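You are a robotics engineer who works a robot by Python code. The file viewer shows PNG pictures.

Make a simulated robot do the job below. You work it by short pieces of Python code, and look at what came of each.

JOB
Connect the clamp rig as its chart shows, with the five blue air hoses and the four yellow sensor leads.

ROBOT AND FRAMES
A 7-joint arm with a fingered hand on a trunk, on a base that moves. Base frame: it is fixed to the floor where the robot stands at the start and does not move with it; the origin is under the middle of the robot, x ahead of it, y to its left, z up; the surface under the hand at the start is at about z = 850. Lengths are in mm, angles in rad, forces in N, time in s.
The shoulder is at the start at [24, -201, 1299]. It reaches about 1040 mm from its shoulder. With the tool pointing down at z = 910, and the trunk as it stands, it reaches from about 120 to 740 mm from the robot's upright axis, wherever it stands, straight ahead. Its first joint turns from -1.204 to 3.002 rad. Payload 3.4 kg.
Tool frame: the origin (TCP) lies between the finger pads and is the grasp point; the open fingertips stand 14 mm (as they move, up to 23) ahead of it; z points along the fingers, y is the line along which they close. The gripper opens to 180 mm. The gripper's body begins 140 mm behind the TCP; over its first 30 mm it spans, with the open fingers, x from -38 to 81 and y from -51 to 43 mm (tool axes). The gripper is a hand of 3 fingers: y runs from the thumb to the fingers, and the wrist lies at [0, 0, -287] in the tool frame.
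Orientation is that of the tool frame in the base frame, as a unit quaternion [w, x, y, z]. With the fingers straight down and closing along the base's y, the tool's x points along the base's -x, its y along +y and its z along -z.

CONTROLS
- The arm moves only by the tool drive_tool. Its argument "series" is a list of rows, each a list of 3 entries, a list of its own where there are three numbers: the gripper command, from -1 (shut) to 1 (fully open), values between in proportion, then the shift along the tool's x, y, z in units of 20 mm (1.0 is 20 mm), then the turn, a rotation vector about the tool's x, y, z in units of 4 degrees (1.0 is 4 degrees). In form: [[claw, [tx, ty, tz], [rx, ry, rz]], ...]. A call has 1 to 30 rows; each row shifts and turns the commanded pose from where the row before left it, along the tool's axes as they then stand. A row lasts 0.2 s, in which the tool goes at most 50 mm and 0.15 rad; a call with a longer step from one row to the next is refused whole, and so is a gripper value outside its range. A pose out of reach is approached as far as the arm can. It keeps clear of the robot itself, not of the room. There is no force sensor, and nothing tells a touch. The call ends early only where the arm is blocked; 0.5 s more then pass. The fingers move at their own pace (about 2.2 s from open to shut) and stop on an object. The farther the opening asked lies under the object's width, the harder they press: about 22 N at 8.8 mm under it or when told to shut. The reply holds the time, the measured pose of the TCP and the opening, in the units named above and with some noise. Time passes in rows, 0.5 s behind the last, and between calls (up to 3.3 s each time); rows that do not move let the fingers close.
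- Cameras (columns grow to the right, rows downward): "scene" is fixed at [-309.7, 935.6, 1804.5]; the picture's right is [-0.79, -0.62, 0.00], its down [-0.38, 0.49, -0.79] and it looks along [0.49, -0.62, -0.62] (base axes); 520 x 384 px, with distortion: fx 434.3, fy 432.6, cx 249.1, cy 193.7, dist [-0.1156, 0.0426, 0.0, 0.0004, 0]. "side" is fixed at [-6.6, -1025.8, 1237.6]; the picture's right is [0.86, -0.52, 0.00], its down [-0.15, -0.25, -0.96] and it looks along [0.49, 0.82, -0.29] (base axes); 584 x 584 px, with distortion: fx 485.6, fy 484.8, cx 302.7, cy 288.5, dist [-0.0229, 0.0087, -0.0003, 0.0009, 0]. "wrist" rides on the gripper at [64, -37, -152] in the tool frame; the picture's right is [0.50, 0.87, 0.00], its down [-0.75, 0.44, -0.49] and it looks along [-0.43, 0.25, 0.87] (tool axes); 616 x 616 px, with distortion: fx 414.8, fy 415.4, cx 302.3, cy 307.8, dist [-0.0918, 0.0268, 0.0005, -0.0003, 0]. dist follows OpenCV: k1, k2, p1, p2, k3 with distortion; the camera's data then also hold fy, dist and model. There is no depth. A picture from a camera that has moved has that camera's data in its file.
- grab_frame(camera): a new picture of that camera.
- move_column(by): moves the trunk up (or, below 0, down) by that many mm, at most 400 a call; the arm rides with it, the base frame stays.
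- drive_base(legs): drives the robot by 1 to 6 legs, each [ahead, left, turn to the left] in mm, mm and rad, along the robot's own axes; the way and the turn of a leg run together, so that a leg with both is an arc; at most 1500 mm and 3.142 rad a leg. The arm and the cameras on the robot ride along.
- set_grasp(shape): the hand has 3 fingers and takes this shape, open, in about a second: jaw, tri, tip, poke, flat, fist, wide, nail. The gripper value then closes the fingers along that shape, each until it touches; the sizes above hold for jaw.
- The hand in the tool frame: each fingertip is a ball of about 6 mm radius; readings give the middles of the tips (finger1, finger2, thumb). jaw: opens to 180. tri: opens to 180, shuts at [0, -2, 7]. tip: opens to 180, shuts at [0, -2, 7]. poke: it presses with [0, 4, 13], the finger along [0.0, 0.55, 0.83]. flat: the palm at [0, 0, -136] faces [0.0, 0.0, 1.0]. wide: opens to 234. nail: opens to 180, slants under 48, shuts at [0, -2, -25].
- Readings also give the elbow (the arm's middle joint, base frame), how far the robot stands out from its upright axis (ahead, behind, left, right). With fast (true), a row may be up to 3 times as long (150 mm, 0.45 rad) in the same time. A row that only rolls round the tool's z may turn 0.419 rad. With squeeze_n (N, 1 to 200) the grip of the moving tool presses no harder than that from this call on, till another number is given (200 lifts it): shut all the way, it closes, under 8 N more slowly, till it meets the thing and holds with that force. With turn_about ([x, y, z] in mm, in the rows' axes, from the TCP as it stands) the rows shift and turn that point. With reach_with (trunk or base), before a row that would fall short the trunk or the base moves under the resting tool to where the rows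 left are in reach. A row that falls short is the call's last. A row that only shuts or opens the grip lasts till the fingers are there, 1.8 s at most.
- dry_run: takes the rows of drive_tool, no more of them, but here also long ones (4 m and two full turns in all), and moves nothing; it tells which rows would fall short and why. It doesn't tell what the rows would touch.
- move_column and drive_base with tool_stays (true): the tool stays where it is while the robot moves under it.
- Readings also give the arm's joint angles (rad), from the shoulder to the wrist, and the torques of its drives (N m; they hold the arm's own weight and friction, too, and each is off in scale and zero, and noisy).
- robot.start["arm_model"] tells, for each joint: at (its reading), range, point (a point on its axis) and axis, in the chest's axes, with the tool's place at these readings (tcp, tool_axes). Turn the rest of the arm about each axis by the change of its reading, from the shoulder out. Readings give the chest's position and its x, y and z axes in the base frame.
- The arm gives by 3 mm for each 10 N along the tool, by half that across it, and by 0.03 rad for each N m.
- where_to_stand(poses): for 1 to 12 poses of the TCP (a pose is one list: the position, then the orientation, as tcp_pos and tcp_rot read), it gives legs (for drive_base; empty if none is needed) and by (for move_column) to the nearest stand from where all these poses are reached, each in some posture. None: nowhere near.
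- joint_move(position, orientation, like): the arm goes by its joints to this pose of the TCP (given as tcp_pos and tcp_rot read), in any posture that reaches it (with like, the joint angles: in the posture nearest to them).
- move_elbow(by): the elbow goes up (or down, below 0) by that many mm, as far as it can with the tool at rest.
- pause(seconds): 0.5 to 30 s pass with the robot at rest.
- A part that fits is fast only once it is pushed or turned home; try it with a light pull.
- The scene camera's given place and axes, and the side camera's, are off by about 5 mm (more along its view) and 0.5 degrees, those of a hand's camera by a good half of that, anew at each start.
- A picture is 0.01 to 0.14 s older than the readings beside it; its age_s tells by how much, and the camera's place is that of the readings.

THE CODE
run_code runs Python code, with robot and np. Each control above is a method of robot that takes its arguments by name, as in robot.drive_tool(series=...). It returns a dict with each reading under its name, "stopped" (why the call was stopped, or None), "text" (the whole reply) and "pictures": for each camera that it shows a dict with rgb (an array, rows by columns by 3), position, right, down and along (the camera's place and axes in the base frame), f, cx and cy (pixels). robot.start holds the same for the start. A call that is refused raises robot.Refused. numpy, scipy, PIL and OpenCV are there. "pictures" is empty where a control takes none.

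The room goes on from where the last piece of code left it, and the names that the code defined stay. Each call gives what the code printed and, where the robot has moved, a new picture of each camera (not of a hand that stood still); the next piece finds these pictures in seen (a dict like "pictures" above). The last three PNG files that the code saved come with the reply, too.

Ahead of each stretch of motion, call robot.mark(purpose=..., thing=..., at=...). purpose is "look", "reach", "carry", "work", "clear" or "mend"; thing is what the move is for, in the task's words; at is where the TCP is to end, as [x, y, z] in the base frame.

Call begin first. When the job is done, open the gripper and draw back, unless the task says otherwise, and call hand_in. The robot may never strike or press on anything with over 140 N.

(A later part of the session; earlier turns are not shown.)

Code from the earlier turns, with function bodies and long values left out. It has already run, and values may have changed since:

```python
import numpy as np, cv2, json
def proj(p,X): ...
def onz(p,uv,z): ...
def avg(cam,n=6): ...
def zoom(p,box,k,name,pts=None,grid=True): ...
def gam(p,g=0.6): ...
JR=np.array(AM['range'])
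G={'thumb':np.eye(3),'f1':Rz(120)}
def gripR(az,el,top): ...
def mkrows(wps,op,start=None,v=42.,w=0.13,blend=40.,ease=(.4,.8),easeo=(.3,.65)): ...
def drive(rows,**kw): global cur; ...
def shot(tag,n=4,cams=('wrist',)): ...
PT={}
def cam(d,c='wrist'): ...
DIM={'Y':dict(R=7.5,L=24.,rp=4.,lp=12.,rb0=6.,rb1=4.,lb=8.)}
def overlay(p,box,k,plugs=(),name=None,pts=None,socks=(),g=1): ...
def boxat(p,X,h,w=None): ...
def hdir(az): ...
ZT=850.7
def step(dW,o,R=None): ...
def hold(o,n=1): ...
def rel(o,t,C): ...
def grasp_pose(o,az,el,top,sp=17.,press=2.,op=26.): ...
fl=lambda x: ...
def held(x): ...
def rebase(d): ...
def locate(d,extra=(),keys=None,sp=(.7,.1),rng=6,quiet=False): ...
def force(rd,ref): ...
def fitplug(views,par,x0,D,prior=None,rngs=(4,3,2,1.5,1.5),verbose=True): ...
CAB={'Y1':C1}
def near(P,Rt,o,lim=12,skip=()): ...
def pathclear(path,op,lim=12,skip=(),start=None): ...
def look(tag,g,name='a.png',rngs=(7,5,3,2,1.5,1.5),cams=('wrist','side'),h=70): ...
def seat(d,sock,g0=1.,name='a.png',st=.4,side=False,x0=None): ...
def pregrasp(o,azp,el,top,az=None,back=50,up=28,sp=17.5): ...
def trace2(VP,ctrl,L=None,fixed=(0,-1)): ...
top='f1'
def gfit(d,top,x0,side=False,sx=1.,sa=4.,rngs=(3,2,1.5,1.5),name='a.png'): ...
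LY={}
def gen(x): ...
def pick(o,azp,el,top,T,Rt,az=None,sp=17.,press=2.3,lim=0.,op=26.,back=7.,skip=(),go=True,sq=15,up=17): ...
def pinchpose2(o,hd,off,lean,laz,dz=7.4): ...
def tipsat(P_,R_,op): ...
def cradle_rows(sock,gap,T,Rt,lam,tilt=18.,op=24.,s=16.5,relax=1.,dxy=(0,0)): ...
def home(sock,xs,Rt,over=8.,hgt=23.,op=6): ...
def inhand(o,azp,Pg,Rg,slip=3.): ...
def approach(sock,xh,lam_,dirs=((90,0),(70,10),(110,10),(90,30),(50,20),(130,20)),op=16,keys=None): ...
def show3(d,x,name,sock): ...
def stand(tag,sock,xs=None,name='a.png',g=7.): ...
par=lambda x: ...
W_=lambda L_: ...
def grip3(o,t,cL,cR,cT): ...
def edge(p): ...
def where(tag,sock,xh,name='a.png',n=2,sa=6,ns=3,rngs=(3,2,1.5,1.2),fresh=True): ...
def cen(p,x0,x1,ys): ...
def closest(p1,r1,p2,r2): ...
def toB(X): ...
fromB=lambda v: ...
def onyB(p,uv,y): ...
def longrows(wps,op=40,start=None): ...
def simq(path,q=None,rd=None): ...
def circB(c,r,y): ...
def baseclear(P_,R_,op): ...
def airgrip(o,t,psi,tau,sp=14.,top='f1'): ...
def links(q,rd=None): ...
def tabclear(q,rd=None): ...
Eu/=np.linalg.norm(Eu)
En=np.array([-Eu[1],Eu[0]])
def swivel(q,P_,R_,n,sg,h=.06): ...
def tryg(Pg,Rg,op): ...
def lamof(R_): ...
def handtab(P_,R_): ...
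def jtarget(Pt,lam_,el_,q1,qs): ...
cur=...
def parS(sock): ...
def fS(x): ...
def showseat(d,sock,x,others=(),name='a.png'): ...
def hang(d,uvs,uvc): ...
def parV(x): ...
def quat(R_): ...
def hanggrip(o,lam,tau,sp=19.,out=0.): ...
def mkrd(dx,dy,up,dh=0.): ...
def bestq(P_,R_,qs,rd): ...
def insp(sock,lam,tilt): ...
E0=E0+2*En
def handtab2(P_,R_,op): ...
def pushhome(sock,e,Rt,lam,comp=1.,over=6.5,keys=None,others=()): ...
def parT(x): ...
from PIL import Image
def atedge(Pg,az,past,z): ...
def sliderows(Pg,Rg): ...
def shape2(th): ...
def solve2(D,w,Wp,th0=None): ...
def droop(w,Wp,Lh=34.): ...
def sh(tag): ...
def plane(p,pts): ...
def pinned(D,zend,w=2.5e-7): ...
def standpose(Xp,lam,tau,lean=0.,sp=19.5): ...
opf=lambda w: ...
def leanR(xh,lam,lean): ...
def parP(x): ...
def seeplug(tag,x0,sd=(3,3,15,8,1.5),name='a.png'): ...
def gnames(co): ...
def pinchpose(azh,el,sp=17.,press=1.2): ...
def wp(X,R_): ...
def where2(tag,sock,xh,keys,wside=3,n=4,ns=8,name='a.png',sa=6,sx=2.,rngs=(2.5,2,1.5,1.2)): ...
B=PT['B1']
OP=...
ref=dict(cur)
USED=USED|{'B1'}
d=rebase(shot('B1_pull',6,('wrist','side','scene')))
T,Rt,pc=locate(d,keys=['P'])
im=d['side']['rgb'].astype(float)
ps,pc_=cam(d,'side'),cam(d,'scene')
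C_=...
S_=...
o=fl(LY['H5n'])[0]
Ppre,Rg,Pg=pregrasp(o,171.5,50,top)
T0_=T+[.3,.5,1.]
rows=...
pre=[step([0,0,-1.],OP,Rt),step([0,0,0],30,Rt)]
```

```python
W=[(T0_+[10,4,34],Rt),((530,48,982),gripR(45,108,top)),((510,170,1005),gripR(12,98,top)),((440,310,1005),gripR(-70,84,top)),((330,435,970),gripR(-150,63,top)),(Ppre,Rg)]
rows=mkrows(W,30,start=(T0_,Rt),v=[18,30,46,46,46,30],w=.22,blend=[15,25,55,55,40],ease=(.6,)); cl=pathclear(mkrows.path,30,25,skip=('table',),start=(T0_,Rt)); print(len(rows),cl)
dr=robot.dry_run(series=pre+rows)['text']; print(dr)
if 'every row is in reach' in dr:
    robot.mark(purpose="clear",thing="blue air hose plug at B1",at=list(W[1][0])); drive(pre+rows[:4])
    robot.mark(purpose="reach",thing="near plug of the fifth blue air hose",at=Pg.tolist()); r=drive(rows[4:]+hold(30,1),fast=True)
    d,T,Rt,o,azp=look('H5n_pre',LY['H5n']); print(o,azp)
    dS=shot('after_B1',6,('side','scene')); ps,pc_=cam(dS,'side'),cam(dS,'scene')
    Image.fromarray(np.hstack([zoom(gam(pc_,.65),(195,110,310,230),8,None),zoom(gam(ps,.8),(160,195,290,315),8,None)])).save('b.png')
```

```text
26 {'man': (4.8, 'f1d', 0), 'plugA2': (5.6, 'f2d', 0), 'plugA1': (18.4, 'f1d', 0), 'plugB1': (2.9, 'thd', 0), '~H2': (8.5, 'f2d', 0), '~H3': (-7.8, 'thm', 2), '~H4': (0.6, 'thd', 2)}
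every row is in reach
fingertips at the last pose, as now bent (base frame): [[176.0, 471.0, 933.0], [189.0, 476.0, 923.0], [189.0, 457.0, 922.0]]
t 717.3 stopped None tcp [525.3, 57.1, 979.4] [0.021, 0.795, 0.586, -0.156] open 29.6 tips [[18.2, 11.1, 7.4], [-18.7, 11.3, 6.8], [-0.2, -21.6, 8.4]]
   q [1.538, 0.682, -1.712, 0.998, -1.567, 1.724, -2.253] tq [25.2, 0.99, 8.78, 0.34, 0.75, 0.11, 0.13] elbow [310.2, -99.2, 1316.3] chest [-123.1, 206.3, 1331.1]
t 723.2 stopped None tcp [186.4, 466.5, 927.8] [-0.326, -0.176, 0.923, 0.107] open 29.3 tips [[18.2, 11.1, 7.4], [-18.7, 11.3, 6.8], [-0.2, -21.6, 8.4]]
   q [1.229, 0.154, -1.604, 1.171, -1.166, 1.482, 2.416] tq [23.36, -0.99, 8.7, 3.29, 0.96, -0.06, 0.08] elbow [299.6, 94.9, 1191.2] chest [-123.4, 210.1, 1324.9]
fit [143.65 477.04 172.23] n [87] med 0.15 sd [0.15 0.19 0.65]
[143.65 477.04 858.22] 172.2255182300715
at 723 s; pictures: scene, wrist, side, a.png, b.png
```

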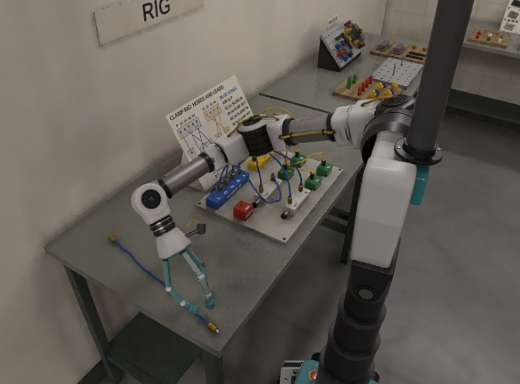

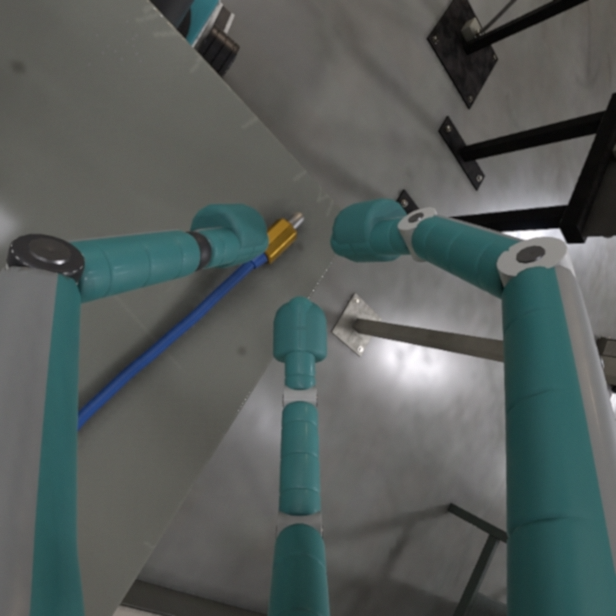

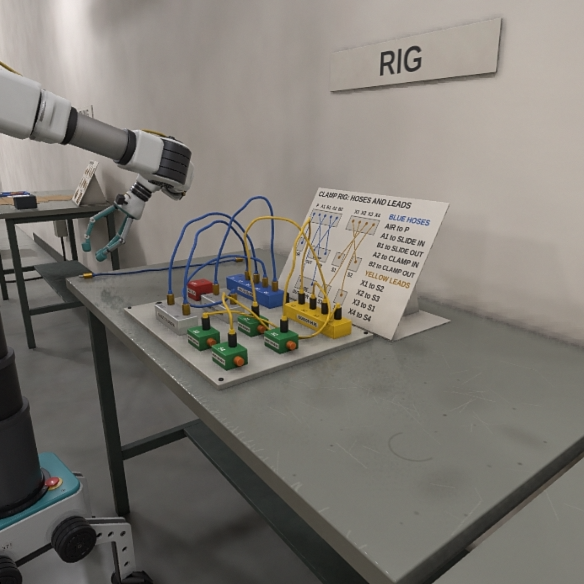

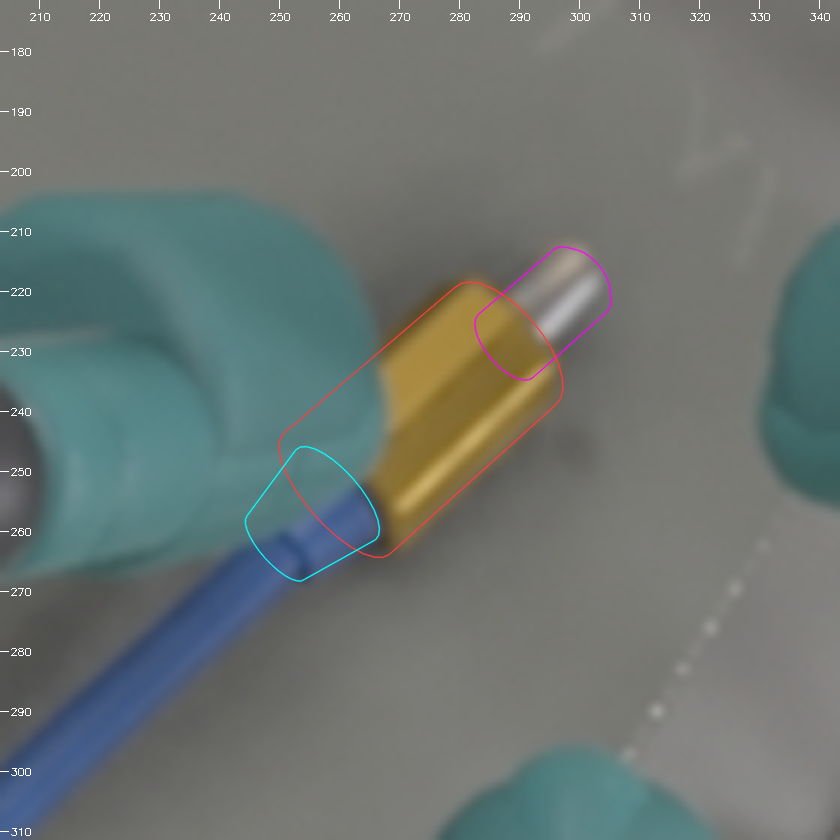

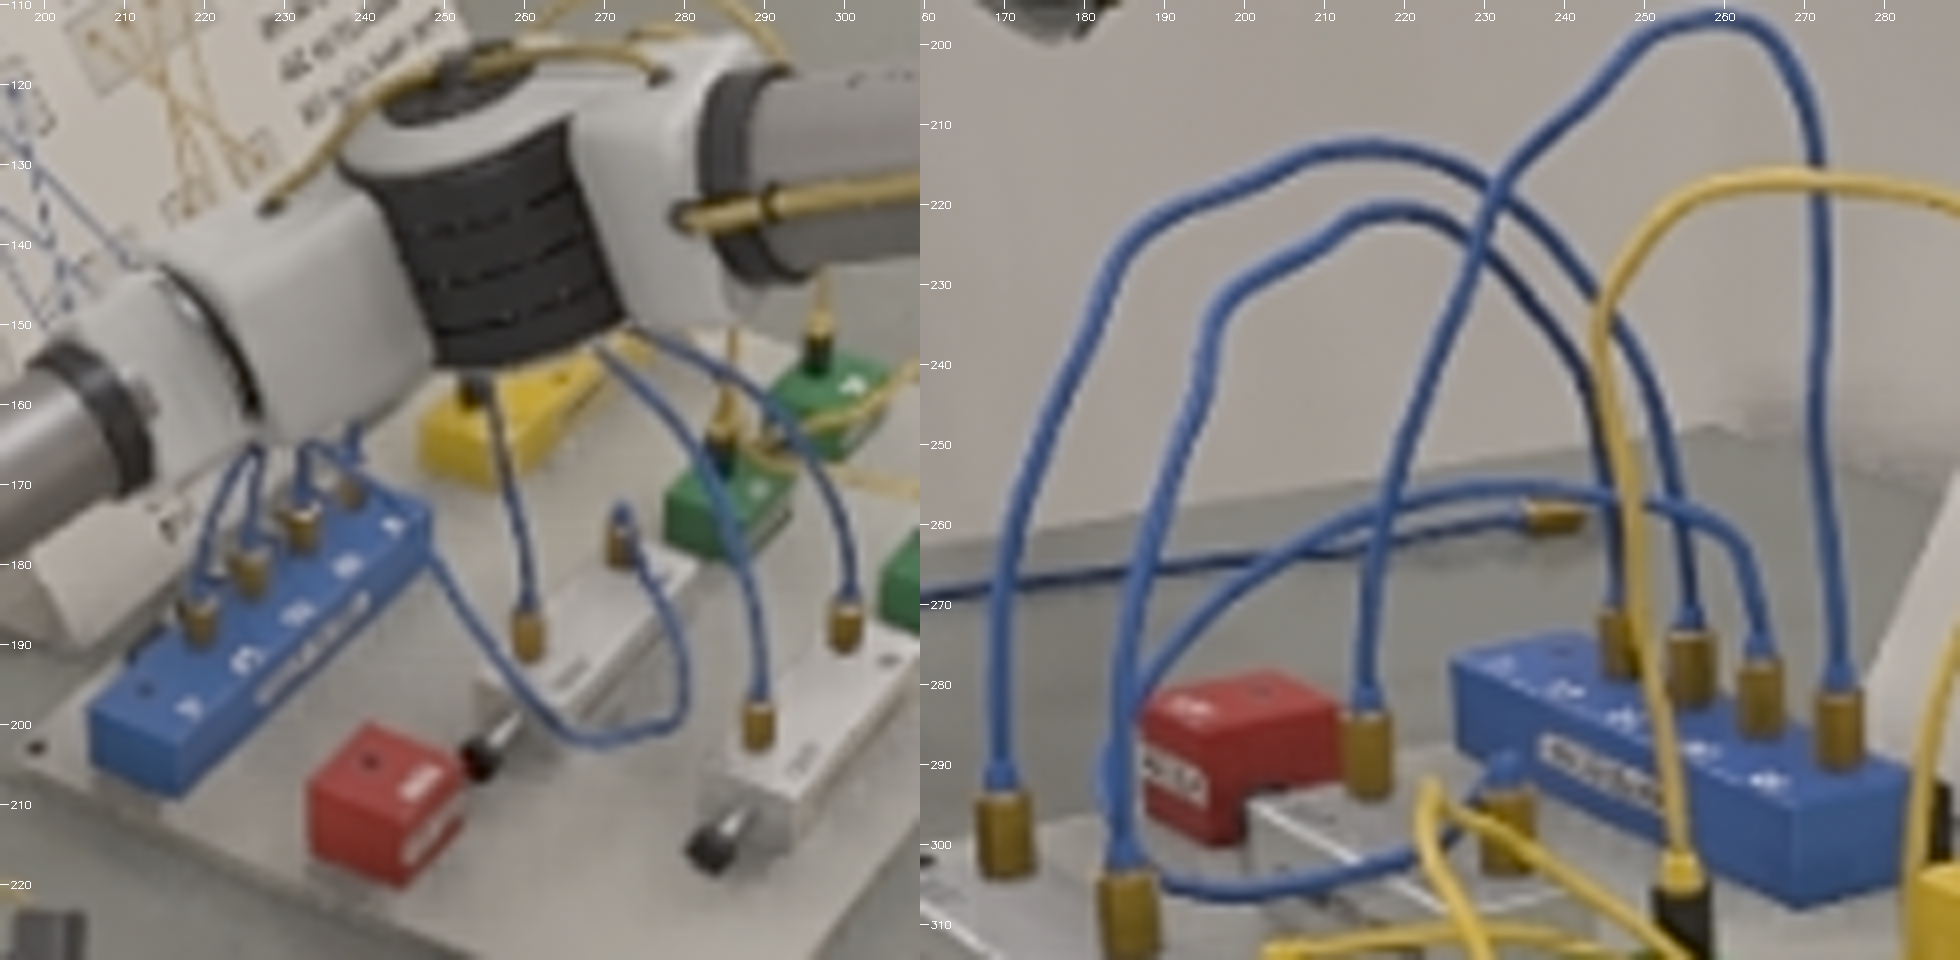

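```python
pc=d['pc']; EP=np.array([[*(E0+Eu*s),ZT] for s in range(-60,200,20)])
Image.fromarray(zoom(gam(pc,.8),(130,0,400,330),3,None,proj(pc,EP))).save('a.png')
print(onz(pc,[(150,0),(200,55),(245,105),(300,168),(322,276),(245,400)],ZT).round(1))
def armhose(q,rd=None):
    S,_=links(q,rd); out={}
    for k in ('H1','H3','H4','Y1','Y2','Y3','Y4'):
        out[k]=round(float((np.linalg.norm(S[:,None,:3]-CAB[k][None],axis=2).min(1)-S[:,3]-2.5).min()))
    k=min(out,key=out.get); return k,out[k]
Pg,Rg=grasp_pose(o,azp,50,top,sp=17,press=2.)
def sliderows5(Pg,Rg,az_=188,azh=180):
    Rr=gripR(azh,68,top); Pr=atedge(Pg,az_,46,838.5)
    W=[(Pg+hdir(az_-8)*12+[0,0,5],Rg),(atedge(Pg,az_,5,871),gripR((azp+azh)/2,57,top)),(atedge(Pg,az_,36,857),gripR(azh,64,top)),(Pr,Rr)]
    return mkrows(W,OP,start=(Pg,Rg),v=[14,24,18,10],w=.1,blend=[6,16,10],ease=(.4,.8),easeo=(.5,)),Pr,Rr
OP=10
rows2,Pr,Rr=sliderows5(Pg,Rg); path2=mkrows.path
res=simq([(Pg,Rg)]+path2)
for (P_,R_),a in zip([(Pg,Rg)]+path2,res): print(P_.round(1),handtab2(P_,R_,14),a[2].round(),armhose(a[0]),a[0].round(2))
print(armhose(np.array(cur['joint angles'])),robot.dry_run(series=longrows([(Pg,Rg)],26,start=(T,Rt))+rows2)['text'])
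```

```text
[[116.6 346.  850.7]
 [113.5 379.  850.7]
 [110.5 412.5 850.7]
 [106.8 460.1 850.7]
 [142.4 518.  850.7]
 [232.6 528.1 850.7]]
[159.4 474.9 866.2] (np.float64(-0.1), 'f2d') [ 287.  105. 1159.] ('H4', 78) [ 1.14  0.13 -1.64  1.14 -1.22  1.4   2.36]
[154.6 474.9 868.2] (np.float64(1.9), 'f2d') [ 287.  103. 1159.] ('H4', 77) [ 1.14  0.14 -1.65  1.16 -1.22  1.39  2.38]
[142.9 474.1 871.1] (np.float64(4.9), 'thd') [ 288.  101. 1161.] ('H4', 76) [ 1.14  0.14 -1.65  1.21 -1.23  1.38  2.42]
[121.  470.4 871.1] (np.float64(4.9), 'thd') [ 291.  101. 1165.] ('H4', 77) [ 1.16  0.14 -1.67  1.3  -1.28  1.34  2.49]
[ 99.2 466.7 870.3] (np.float64(4.2), 'thd') [ 292.  105. 1170.] ('H4', 81) [ 1.17  0.14 -1.7   1.39 -1.34  1.31  2.56]
[ 82.1 464.  865.7] (np.float64(5.5), 'f2d') [ 292.  112. 1174.] ('H4', 88) [ 1.19  0.12 -1.72  1.45 -1.4   1.29  2.63]
[ 67.3 462.  858.5] (np.float64(8.0), 'f2d') [ 292.  122. 1178.] ('H4', 97) [ 1.2   0.09 -1.75  1.5  -1.46  1.27  2.69]
[ 59.6 460.9 850.6] (np.float64(6.9), 'f2m') [ 290.  128. 1179.] ('H4', 103) [ 1.21  0.07 -1.78  1.52 -1.5   1.26  2.73]
[ 55.2 460.3 842.6] (np.float64(6.2), 'f2m') [ 289.  133. 1179.] ('H4', 106) [ 1.21  0.06 -1.79  1.54 -1.54  1.24  2.77]
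[ 53.  459.9 838.5] (np.float64(6.1), 'f2m') [ 288.  135. 1179.] ('H4', 108) [ 1.21  0.06 -1.8   1.55 -1.56  1.23  2.79]
('H4', 89) every row is in reach
fingertips at the last pose, as now bent (base frame): [[33.0, 462.0, 841.0], [62.0, 480.0, 829.0], [61.0, 443.0, 828.0]]
at 723 s; pictures: scene, wrist, side, a.png
```

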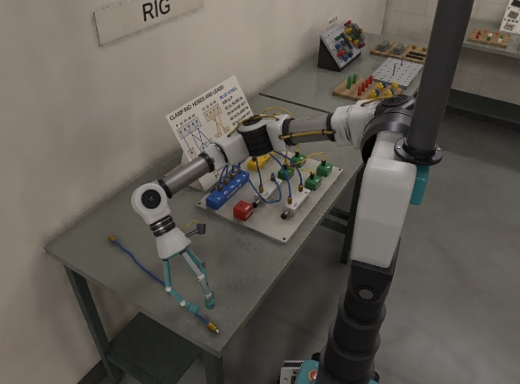

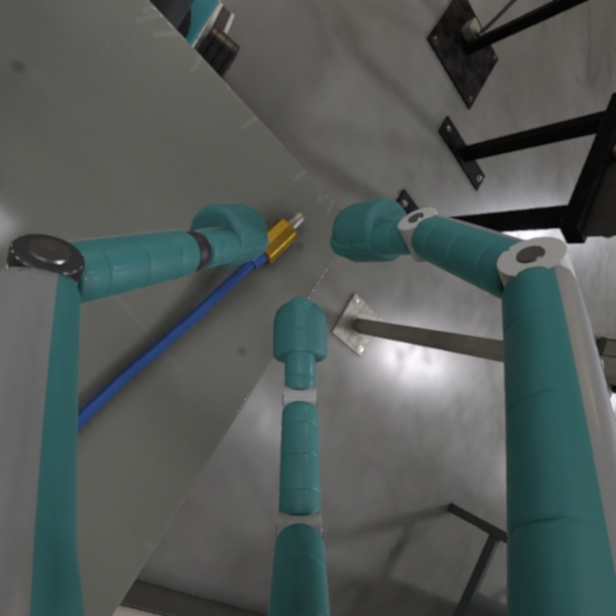

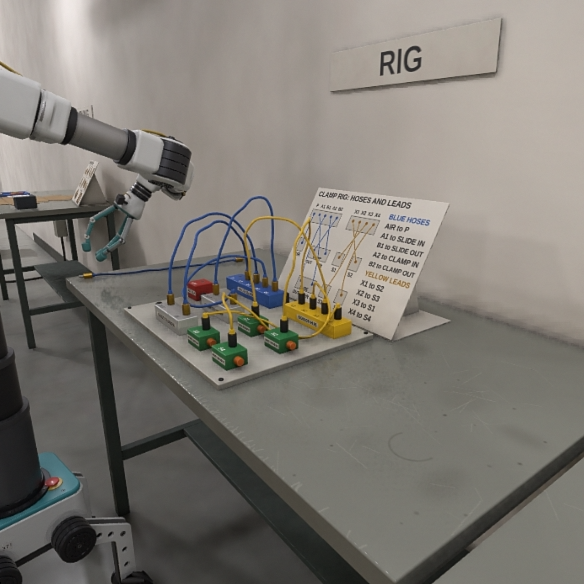

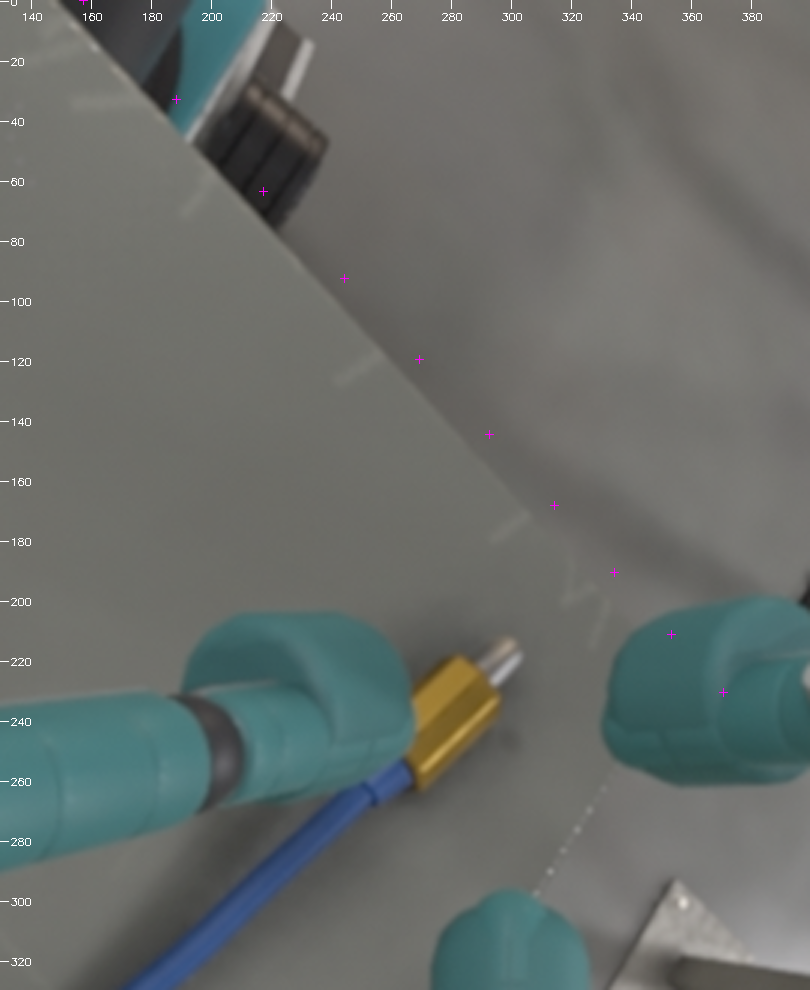

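```python
EE=onz(pc,[(148.5,0),(193,47),(222,78),(258,118),(305,171)],ZT); print(((EE[:,:2]-E0)@En).round(1),EE[:,1].round())
def sliderows5(Pg,Rg,az_=188,azh=180,k=3.5):
    Rr=gripR(azh,68,top); Pr=atedge(Pg,az_,46-k,838.5)
    W=[(Pg+hdir(az_-8)*12+[0,0,5],Rg),(atedge(Pg,az_,5-k,871),gripR((azp+azh)/2,57,top)),(atedge(Pg,az_,36-k,857),gripR(azh,64,top)),(Pr,Rr)]
    return mkrows(W,OP,start=(Pg,Rg),v=[14,24,18,10],w=.1,blend=[6,16,10],ease=(.4,.8),easeo=(.5,)),Pr,Rr
res=pick(o,azp,50,top,T,Rt,sp=17,press=2.,skip=('H5n',),sq=10)
dk=rebase(shot('H5n_pinch',2,('wrist',))); Image.fromarray(np.hstack([cv2.resize(gam(dd['wrist'],.7)['rgb'][190:330,230:370],(700,700),interpolation=cv2.INTER_CUBIC) for dd in (sh('H4n_pinch'),dk)])).save('b.png'); print(sh('H4n_pinch')['rd']['fingertips'],sh('H4n_pinch')['T'],dk['T'])
```

```text
[3.9 4.  4.1 5.  6.3] [346. 374. 394. 422. 464.]
grasp [159.35 474.89 866.17] {'~H5': (12.8, 'thd', 5)}
t 726.3 stopped None tcp [160.5, 476.3, 867.2] [-0.325, -0.183, 0.921, 0.115] open 19.4 tips [[7.7, 4.8, 5.4], [-11.4, 7.2, 5.9], [-0.4, -12.9, 5.7]]
   q [1.143, 0.115, -1.646, 1.126, -1.213, 1.4, 2.361] tq [21.85, -1.12, 7.06, 2.95, -0.03, -0.2, 0.04] elbow [283.8, 105.0, 1162.4] chest [-123.9, 209.8, 1325.0]
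tips [869.61 859.4  859.03] [[  0.31  -9.07   5.4 ]
 [ 11.94   6.27   5.9 ]
 [-10.97   6.8    5.7 ]]
[[10.7, 6.1, 5.5], [-11.1, 7.2, 5.5], [0.2, -13.1, 4.9]] [243.41 327.04 866.  ] [160.63 476.7  867.86]
at 726 s; pictures: scene, wrist, side, b.png
```

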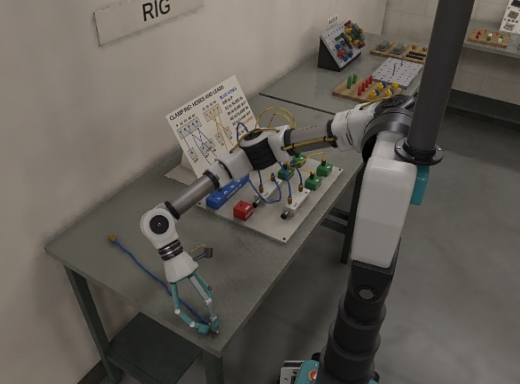

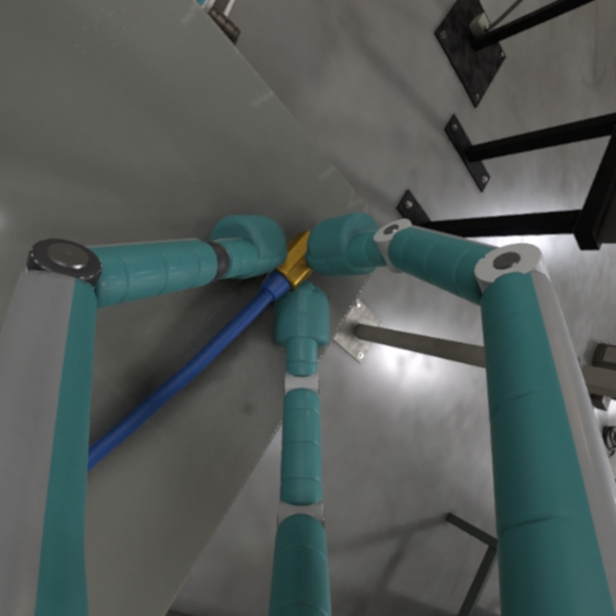

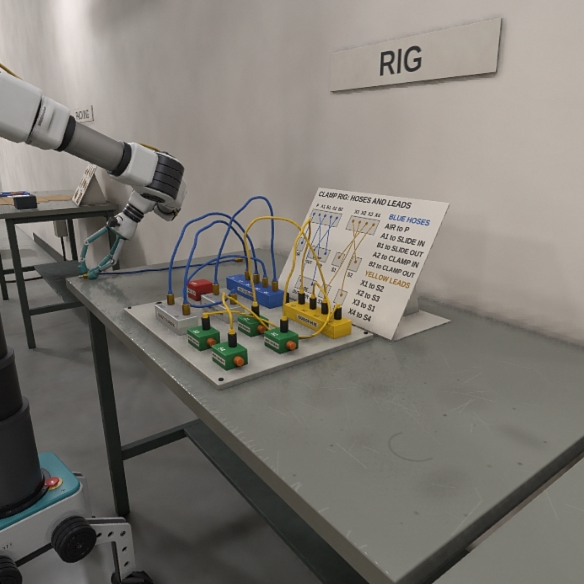

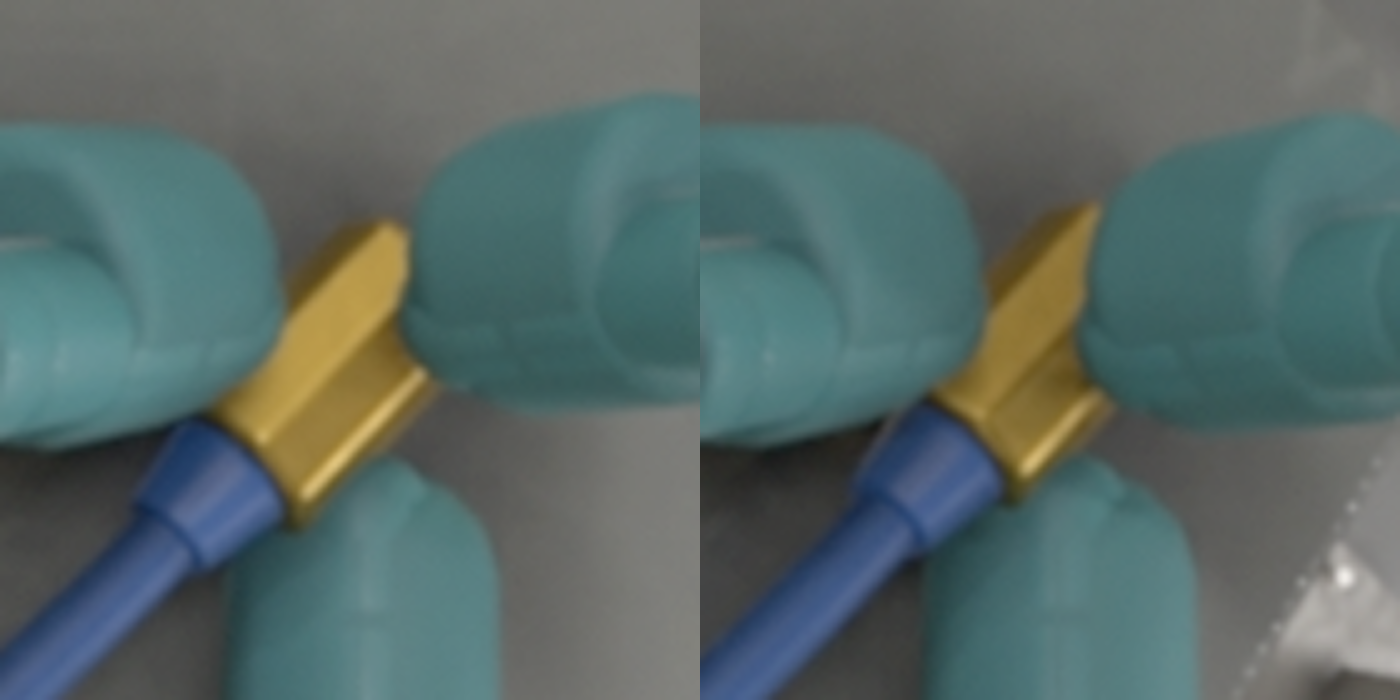

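```python
for tg in('H4n_pinch','H5n_pinch'):
    dd=sh(tg); dd['side']=dd.get('side') or dS['side']
    print(tg); x=gfit(dd,'f1',[0,7,6,45,0],sa=15,sx=2,rngs=(6,4,3,2,1.5,1.5),name='a.png' if tg[1]=='5' else 'b.png')
    o_,t_=held(x); print(dd['T']+dd['R']@G[top]@o_,np.degrees(np.arcsin((dd['R']@G[top]@t_)[2])))
```

```text
H4n_pinch
fit [-0.59  6.27  5.59 44.7  -1.17] n [73] med 0.15 sd [0.31 0.24 0.87 1.1  0.53]
   s -4.0 side -0.8 up 13.3 dist 13.3
   s -17.1 side -12.4 up 0.3 dist 12.4
   s -17.3 side 10.9 up 0.4 dist 10.9
tip [ -1.18 -14.13  26.2 ]
[227.76 325.36 856.11] -5.298478727439777
H5n_pinch
fit [-1.21  4.63  6.06 41.3  -1.04] n [67] med 0.15 sd [0.31 0.26 0.88 1.23 0.54]
   s -8.5 side -1.7 up 10.7 dist 10.9
   s -18.4 side -13.1 up -1.1 dist 13.2
   s -18.5 side 9.8 up -1.4 dist 9.9
tip [ -1.73 -14.51  27.84]
[143.39 477.59 857.75] -8.409667370020435
at 726 s; pictures: b.png, a.png
```

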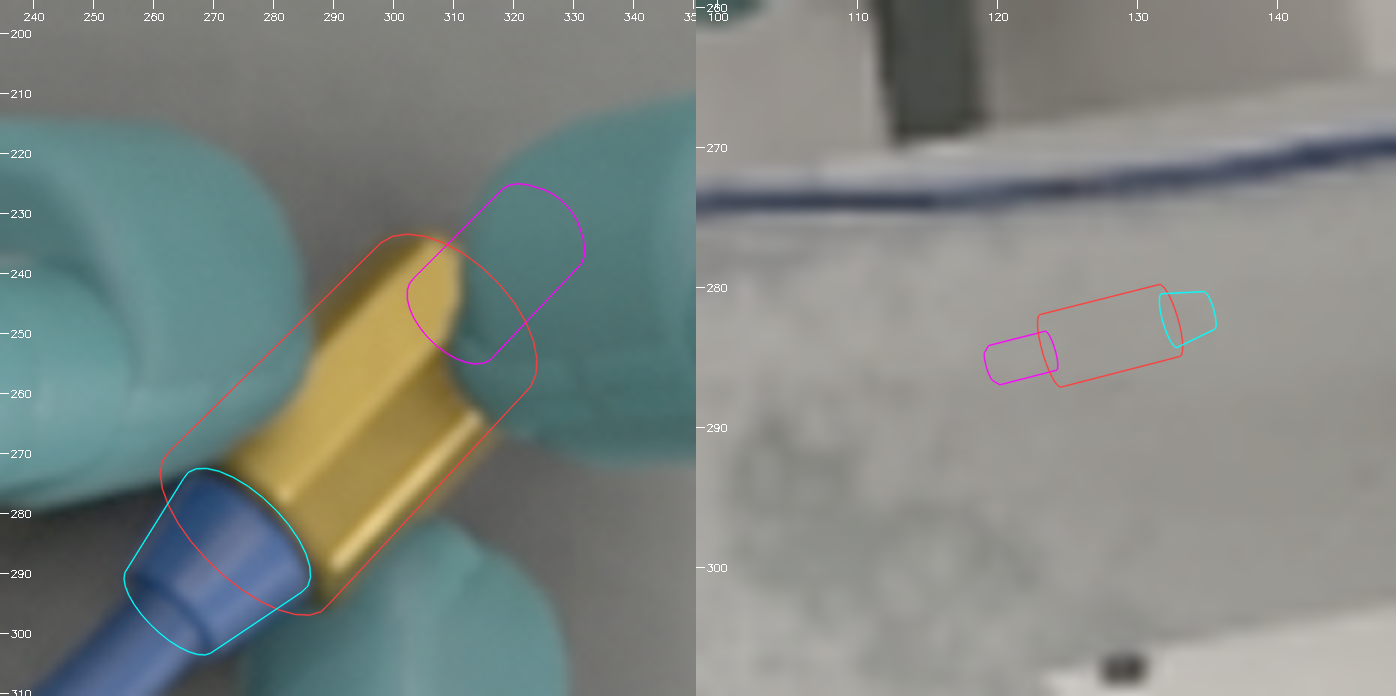

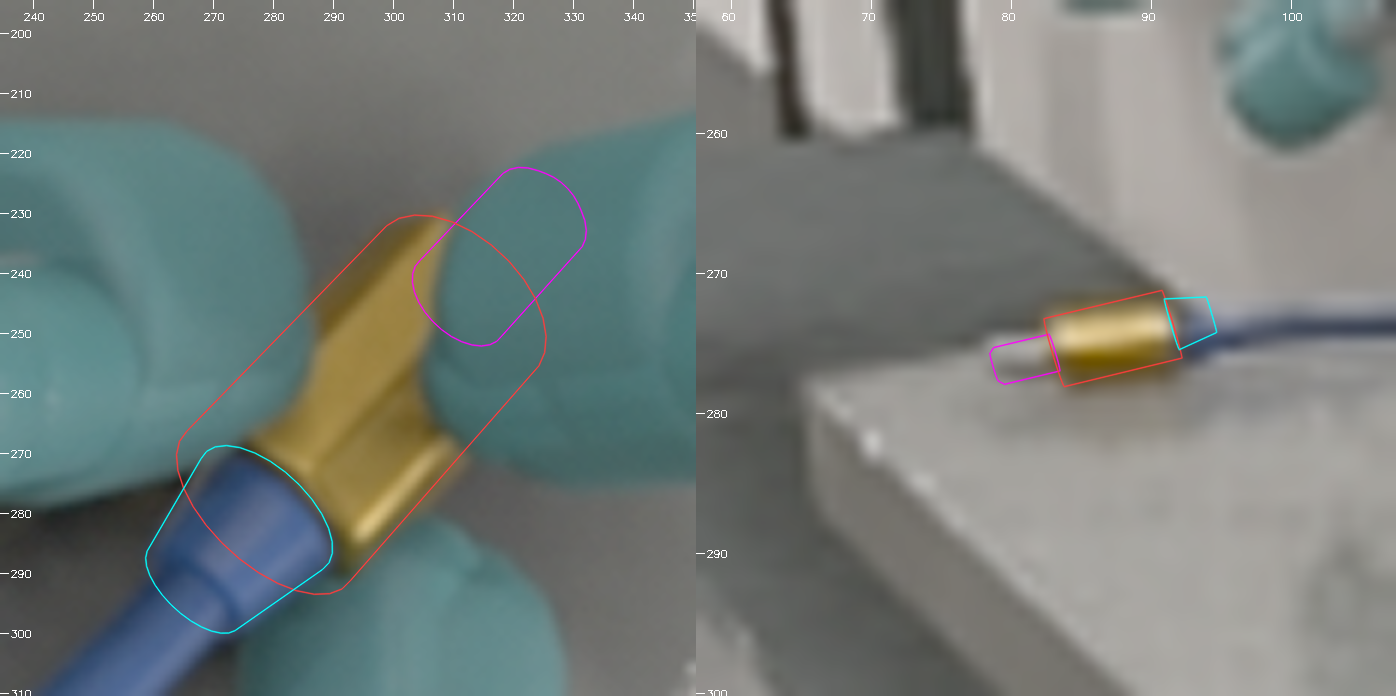

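```python
rows2,Pr,Rr=sliderows5(Pg,Rg)
robot.mark(purpose="carry",thing="near plug of the fifth blue air hose, to overhang the table's edge",at=Pr.tolist())
drive(rows2+[step([0,0,0],37,Rr)]+hold(37,1))
d=rebase(shot('H5n_over',3,('wrist','side','scene'))); pw,ps=cam(d,'wrist'),cam(d,'side')
Ps=atedge(Pg,188,52,ZT-33); x0=np.r_[Ps,180,-38]
xp=fitplug([pw,ps,cam(d,'scene')],par,x0,DIM['B'],prior=lambda y:(y-x0)/[5,5,5,8,8],rngs=(8,6,4,3,2,1.5,1.5))
o,t=par(xp); a=overlay(pw,(230,205,330,310),8,[(o,t,DIM['B'])],g=.7); b=overlay(ps,boxat(ps,o,18),24,[(o,t,DIM['B'])],g=.7); n_=min(a.shape[0],b.shape[0]); Image.fromarray(np.hstack([a[:n_],b[:n_]])).save('a.png')
rel(o,t,d['T']+np.array(cur['fingertips'])@d['R'].T); print('past',(o[:2]-E0)@En,o[2]-ZT)
for tau in(22,26,30):
    Pg2,Rg2=airgrip(o,t,0,tau,18.5); print(tau,Pg2.round(1),'el',round(np.degrees(np.arcsin(-Rg2[2,2]))),handtab2(Pg2,Rg2,21),handtab2(Pg2,Rg2,12))
```

```text
t 729.4 stopped None tcp [57.8, 461.7, 839.0] [-0.184, -0.253, 0.948, 0.052] open 36.8 tips [[20.4, 12.3, 6.4], [-21.1, 12.1, 7.1], [0.5, -23.3, 7.0]]
   q [1.22, 0.042, -1.808, 1.525, -1.541, 1.23, 2.78] tq [19.42, -1.94, 9.5, 4.22, 0.91, -0.12, 0.09] elbow [286.8, 133.4, 1183.3] chest [-123.3, 210.5, 1323.9]
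fit [ 47.74 462.5  820.71 176.81 -37.35] n [161, 16, 21] med 0.28 sd [0.21 0.25 0.67 0.51 0.56]
   s -1.2 side 0.0 up 25.3 dist 25.3
   s -18.1 side -20.7 up -6.5 dist 21.7
   s -19.3 side 20.7 up -4.9 dist 21.3
past -50.922879783348485 -29.993192447957426
22 [ 63.1 461.7 835.9] el 59 (np.float64(-7.3), 'f2m') (np.float64(-7.3), 'f2m')
26 [ 62.2 461.7 836. ] el 63 (np.float64(-7.3), 'f2m') (np.float64(-6.0), 'f2m')
30 [ 61.2 461.8 836.1] el 67 (np.float64(-5.0), 'f2m') (np.float64(-3.2), 'f2m')
at 729 s; pictures: scene, wrist, side, a.png
```

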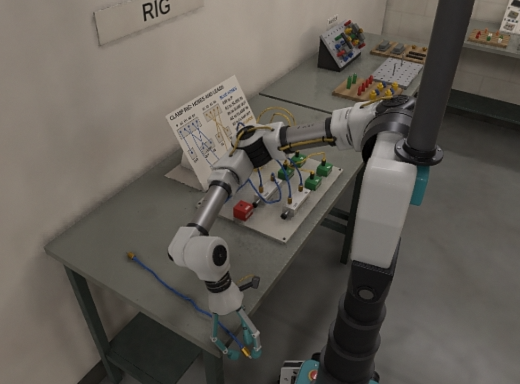

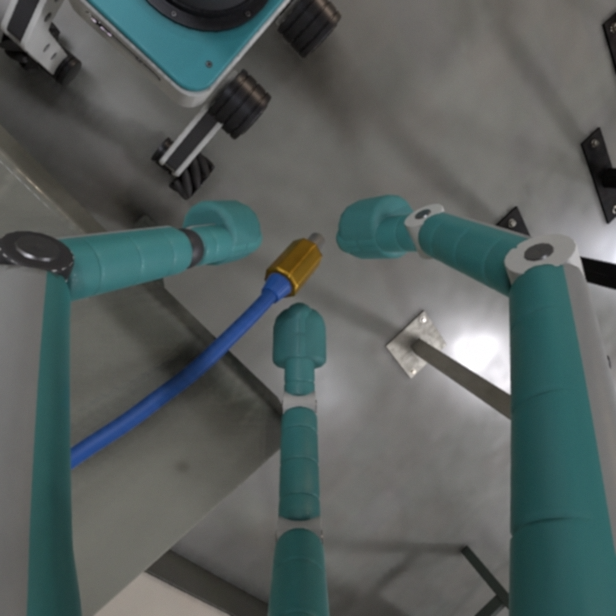

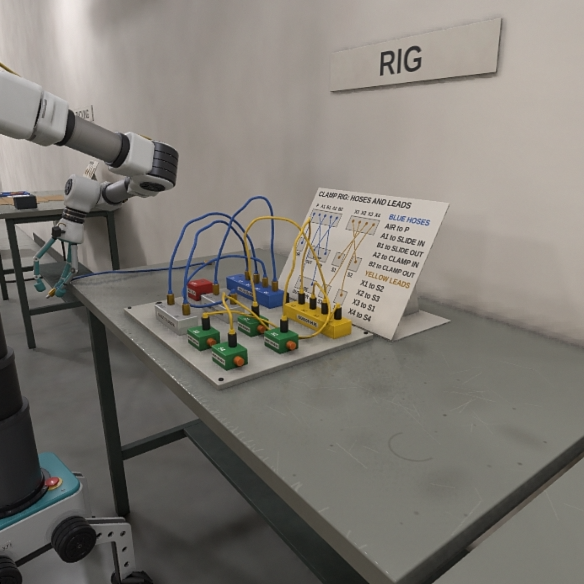

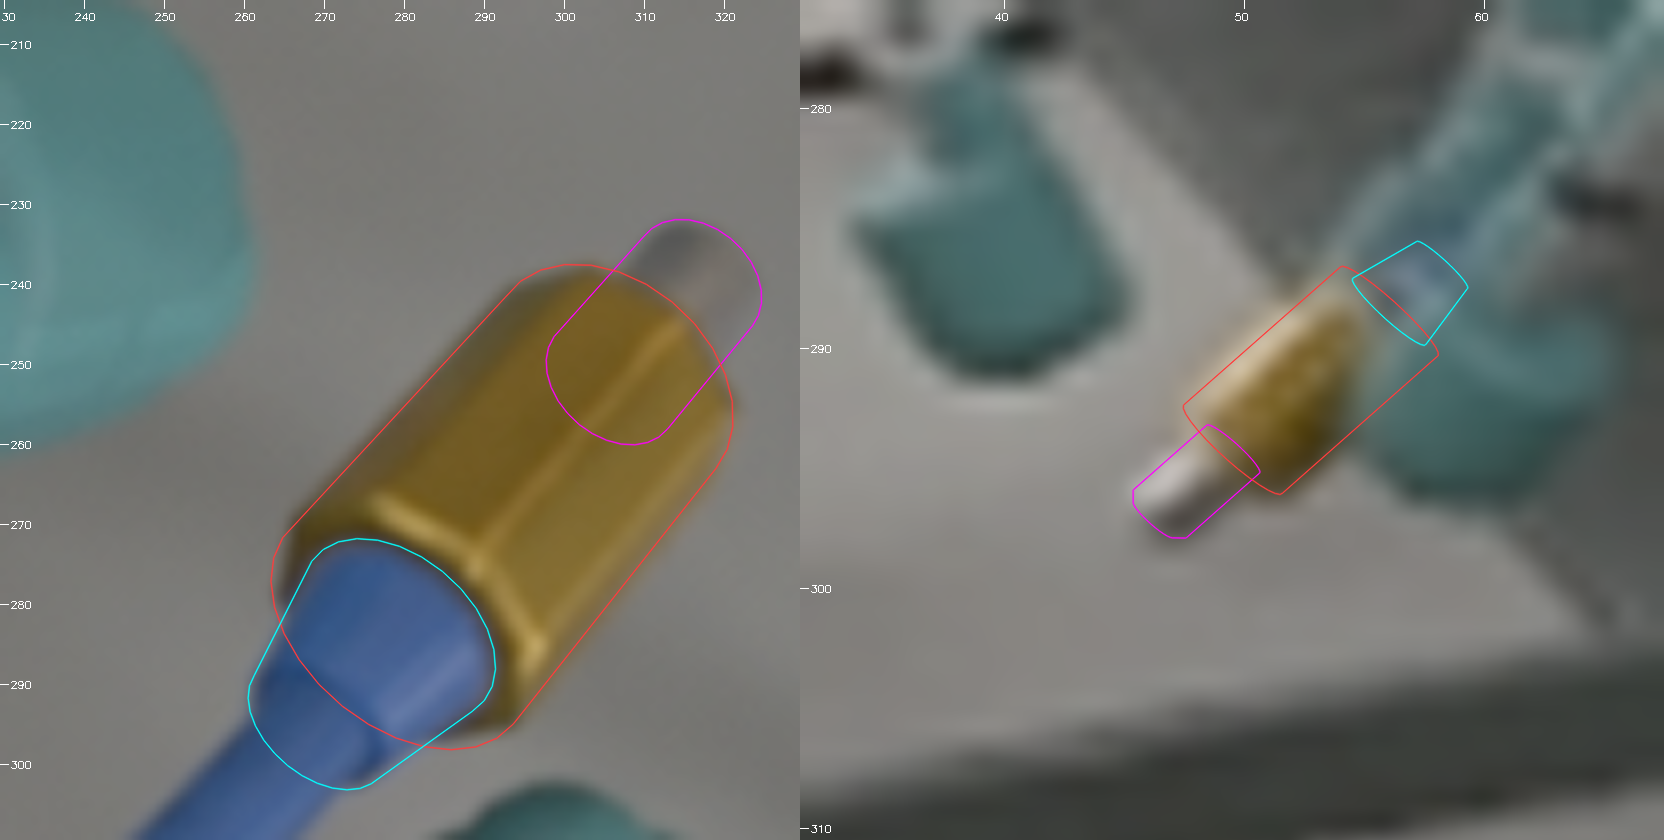

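```python
EP=np.array([[*(E0+Eu*s+En*k),ZT] for s in range(-40,100,20) for k in (0,6)])
Image.fromarray(zoom(gam(pw,.6),(60,190,320,470),4,None,proj(pw,EP))).save('a.png')
s4=sh('H4n_grip'); print(handtab2(s4['T'],s4['R'],21),handtab2(s4['T'],s4['R'],12),handtab2(d['T'],d['R'],37))
print(np.array(cur['joint torques'])-np.array(sh('H4n_over')['rd']['joint torques']))
```

```text
(np.float64(0.1), 'f2m') (np.float64(1.9), 'f2m') (np.float64(-2.8), 'f2m')
[ 1.37 -2.02  0.95 -0.55  0.01  0.05  0.04]
at 729 s; pictures: a.png
```

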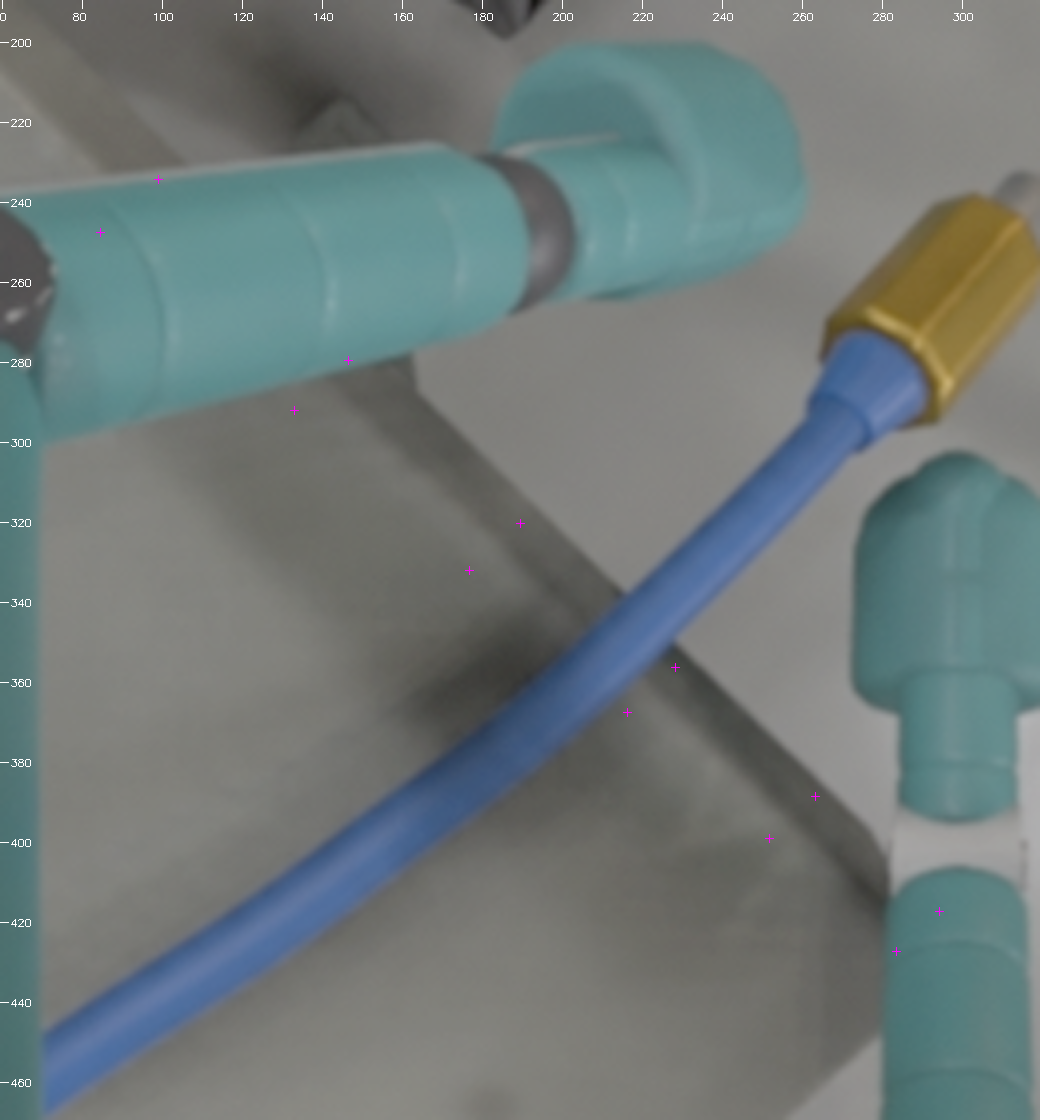

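```python
E0_old=E0.copy(); E0=E0+En*3.
for tau in(28.5,31,33,35):
  for psi in(-12,0,12):
    Pg2,Rg2=airgrip(o,t,psi,tau,18.); print(tau,psi,Pg2.round(1),'el',round(np.degrees(np.arcsin(-Rg2[2,2]))),[handtab2(Pg2+[0,0,.4],Rg2,op_) for op_ in(25,21,12)])
for tg in('H3n_grip2','H4n_grip'):
    dd=sh(tg); print(tg,dd['rd']['fingertips'],np.degrees(np.arcsin(-dd['R'][2,2])))
    x=gfit(dd,'f1',[-1,2,4.5,20,0],sa=10,rngs=(4,3,2,1.5,1.5),name='b.png')
```

```text
28.5 -12 [ 61.2 461.  835.7] el 65 [(np.float64(-1.1), 'thm'), (np.float64(-0.3), 'thm'), (np.float64(1.5), 'thm')]
28.5 0 [ 61.2 461.8 835.8] el 66 [(np.float64(-5.4), 'f2m'), (np.float64(-4.3), 'f2m'), (np.float64(-1.8), 'f2m')]
28.5 12 [ 61.3 462.5 835.7] el 65 [(np.float64(-7.4), 'f2m'), (np.float64(-7.3), 'f2m'), (np.float64(-6.8), 'f2m')]
31 -12 [ 60.6 460.9 835.8] el 67 [(np.float64(1.2), 'thm'), (np.float64(2.0), 'thm'), (np.float64(3.7), 'thm')]
31 0 [ 60.6 461.8 835.8] el 68 [(np.float64(-3.5), 'f2m'), (np.float64(-2.4), 'f2m'), (np.float64(0.0), 'f2m')]
31 12 [ 60.7 462.7 835.8] el 67 [(np.float64(-7.3), 'f2m'), (np.float64(-7.3), 'f2m'), (np.float64(-5.5), 'f2m')]
33 -12 [ 60.1 460.9 835.8] el 69 [(np.float64(2.8), 'thm'), (np.float64(3.6), 'thm'), (np.float64(5.5), 'thm')]
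33 0 [ 60.1 461.8 835.9] el 70 [(np.float64(-1.9), 'f2m'), (np.float64(-0.8), 'f2m'), (np.float64(1.6), 'f2m')]
33 12 [ 60.2 462.8 835.8] el 69 [(np.float64(-7.3), 'f2m'), (np.float64(-7.0), 'f2m'), (np.float64(-4.5), 'f2m')]
35 -12 [ 59.6 460.8 835.9] el 71 [(np.float64(4.5), 'thm'), (np.float64(5.3), 'thm'), (np.float64(7.2), 'thm')]
35 0 [ 59.6 461.8 836. ] el 72 [(np.float64(-0.3), 'f2m'), (np.float64(0.8), 'f2m'), (np.float64(3.2), 'f2m')]
35 12 [ 59.7 462.9 835.9] el 71 [(np.float64(-7.0), 'f2m'), (np.float64(-5.9), 'f2m'), (np.float64(-3.4), 'f2m')]
H3n_grip2 [[8.9, 4.7, 5.9], [-9.4, 6.3, 6.8], [0.2, -12.0, 5.0]] 67.27434462709073
fit [-0.51  1.29  4.48 22.98 -4.64] n [93] med 0.21 sd [0.28 0.2  0.79 0.84 0.5 ]
   s -11.3 side -0.4 up 9.9 dist 9.9
   s -17.2 side -10.8 up -4.1 dist 11.5
   s -17.5 side 10.0 up -4.6 dist 11.0
tip [-2.85 -9.99 31.09]
H4n_grip [[8.9, 4.8, 5.0], [-10.2, 7.1, 6.3], [-0.2, -12.0, 6.6]] 66.69442478093434
fit [-0.75  1.9   4.62 22.67 -2.34] n [92] med 0.19 sd [0.29 0.2  0.8  0.82 0.46]
   s -12.0 side -1.1 up 10.9 dist 11.0
   s -17.2 side -11.8 up -4.2 dist 12.6
   s -16.4 side 9.7 up -4.3 dist 10.6
tip [-1.94 -9.27 31.36]
at 729 s; pictures: b.png
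```

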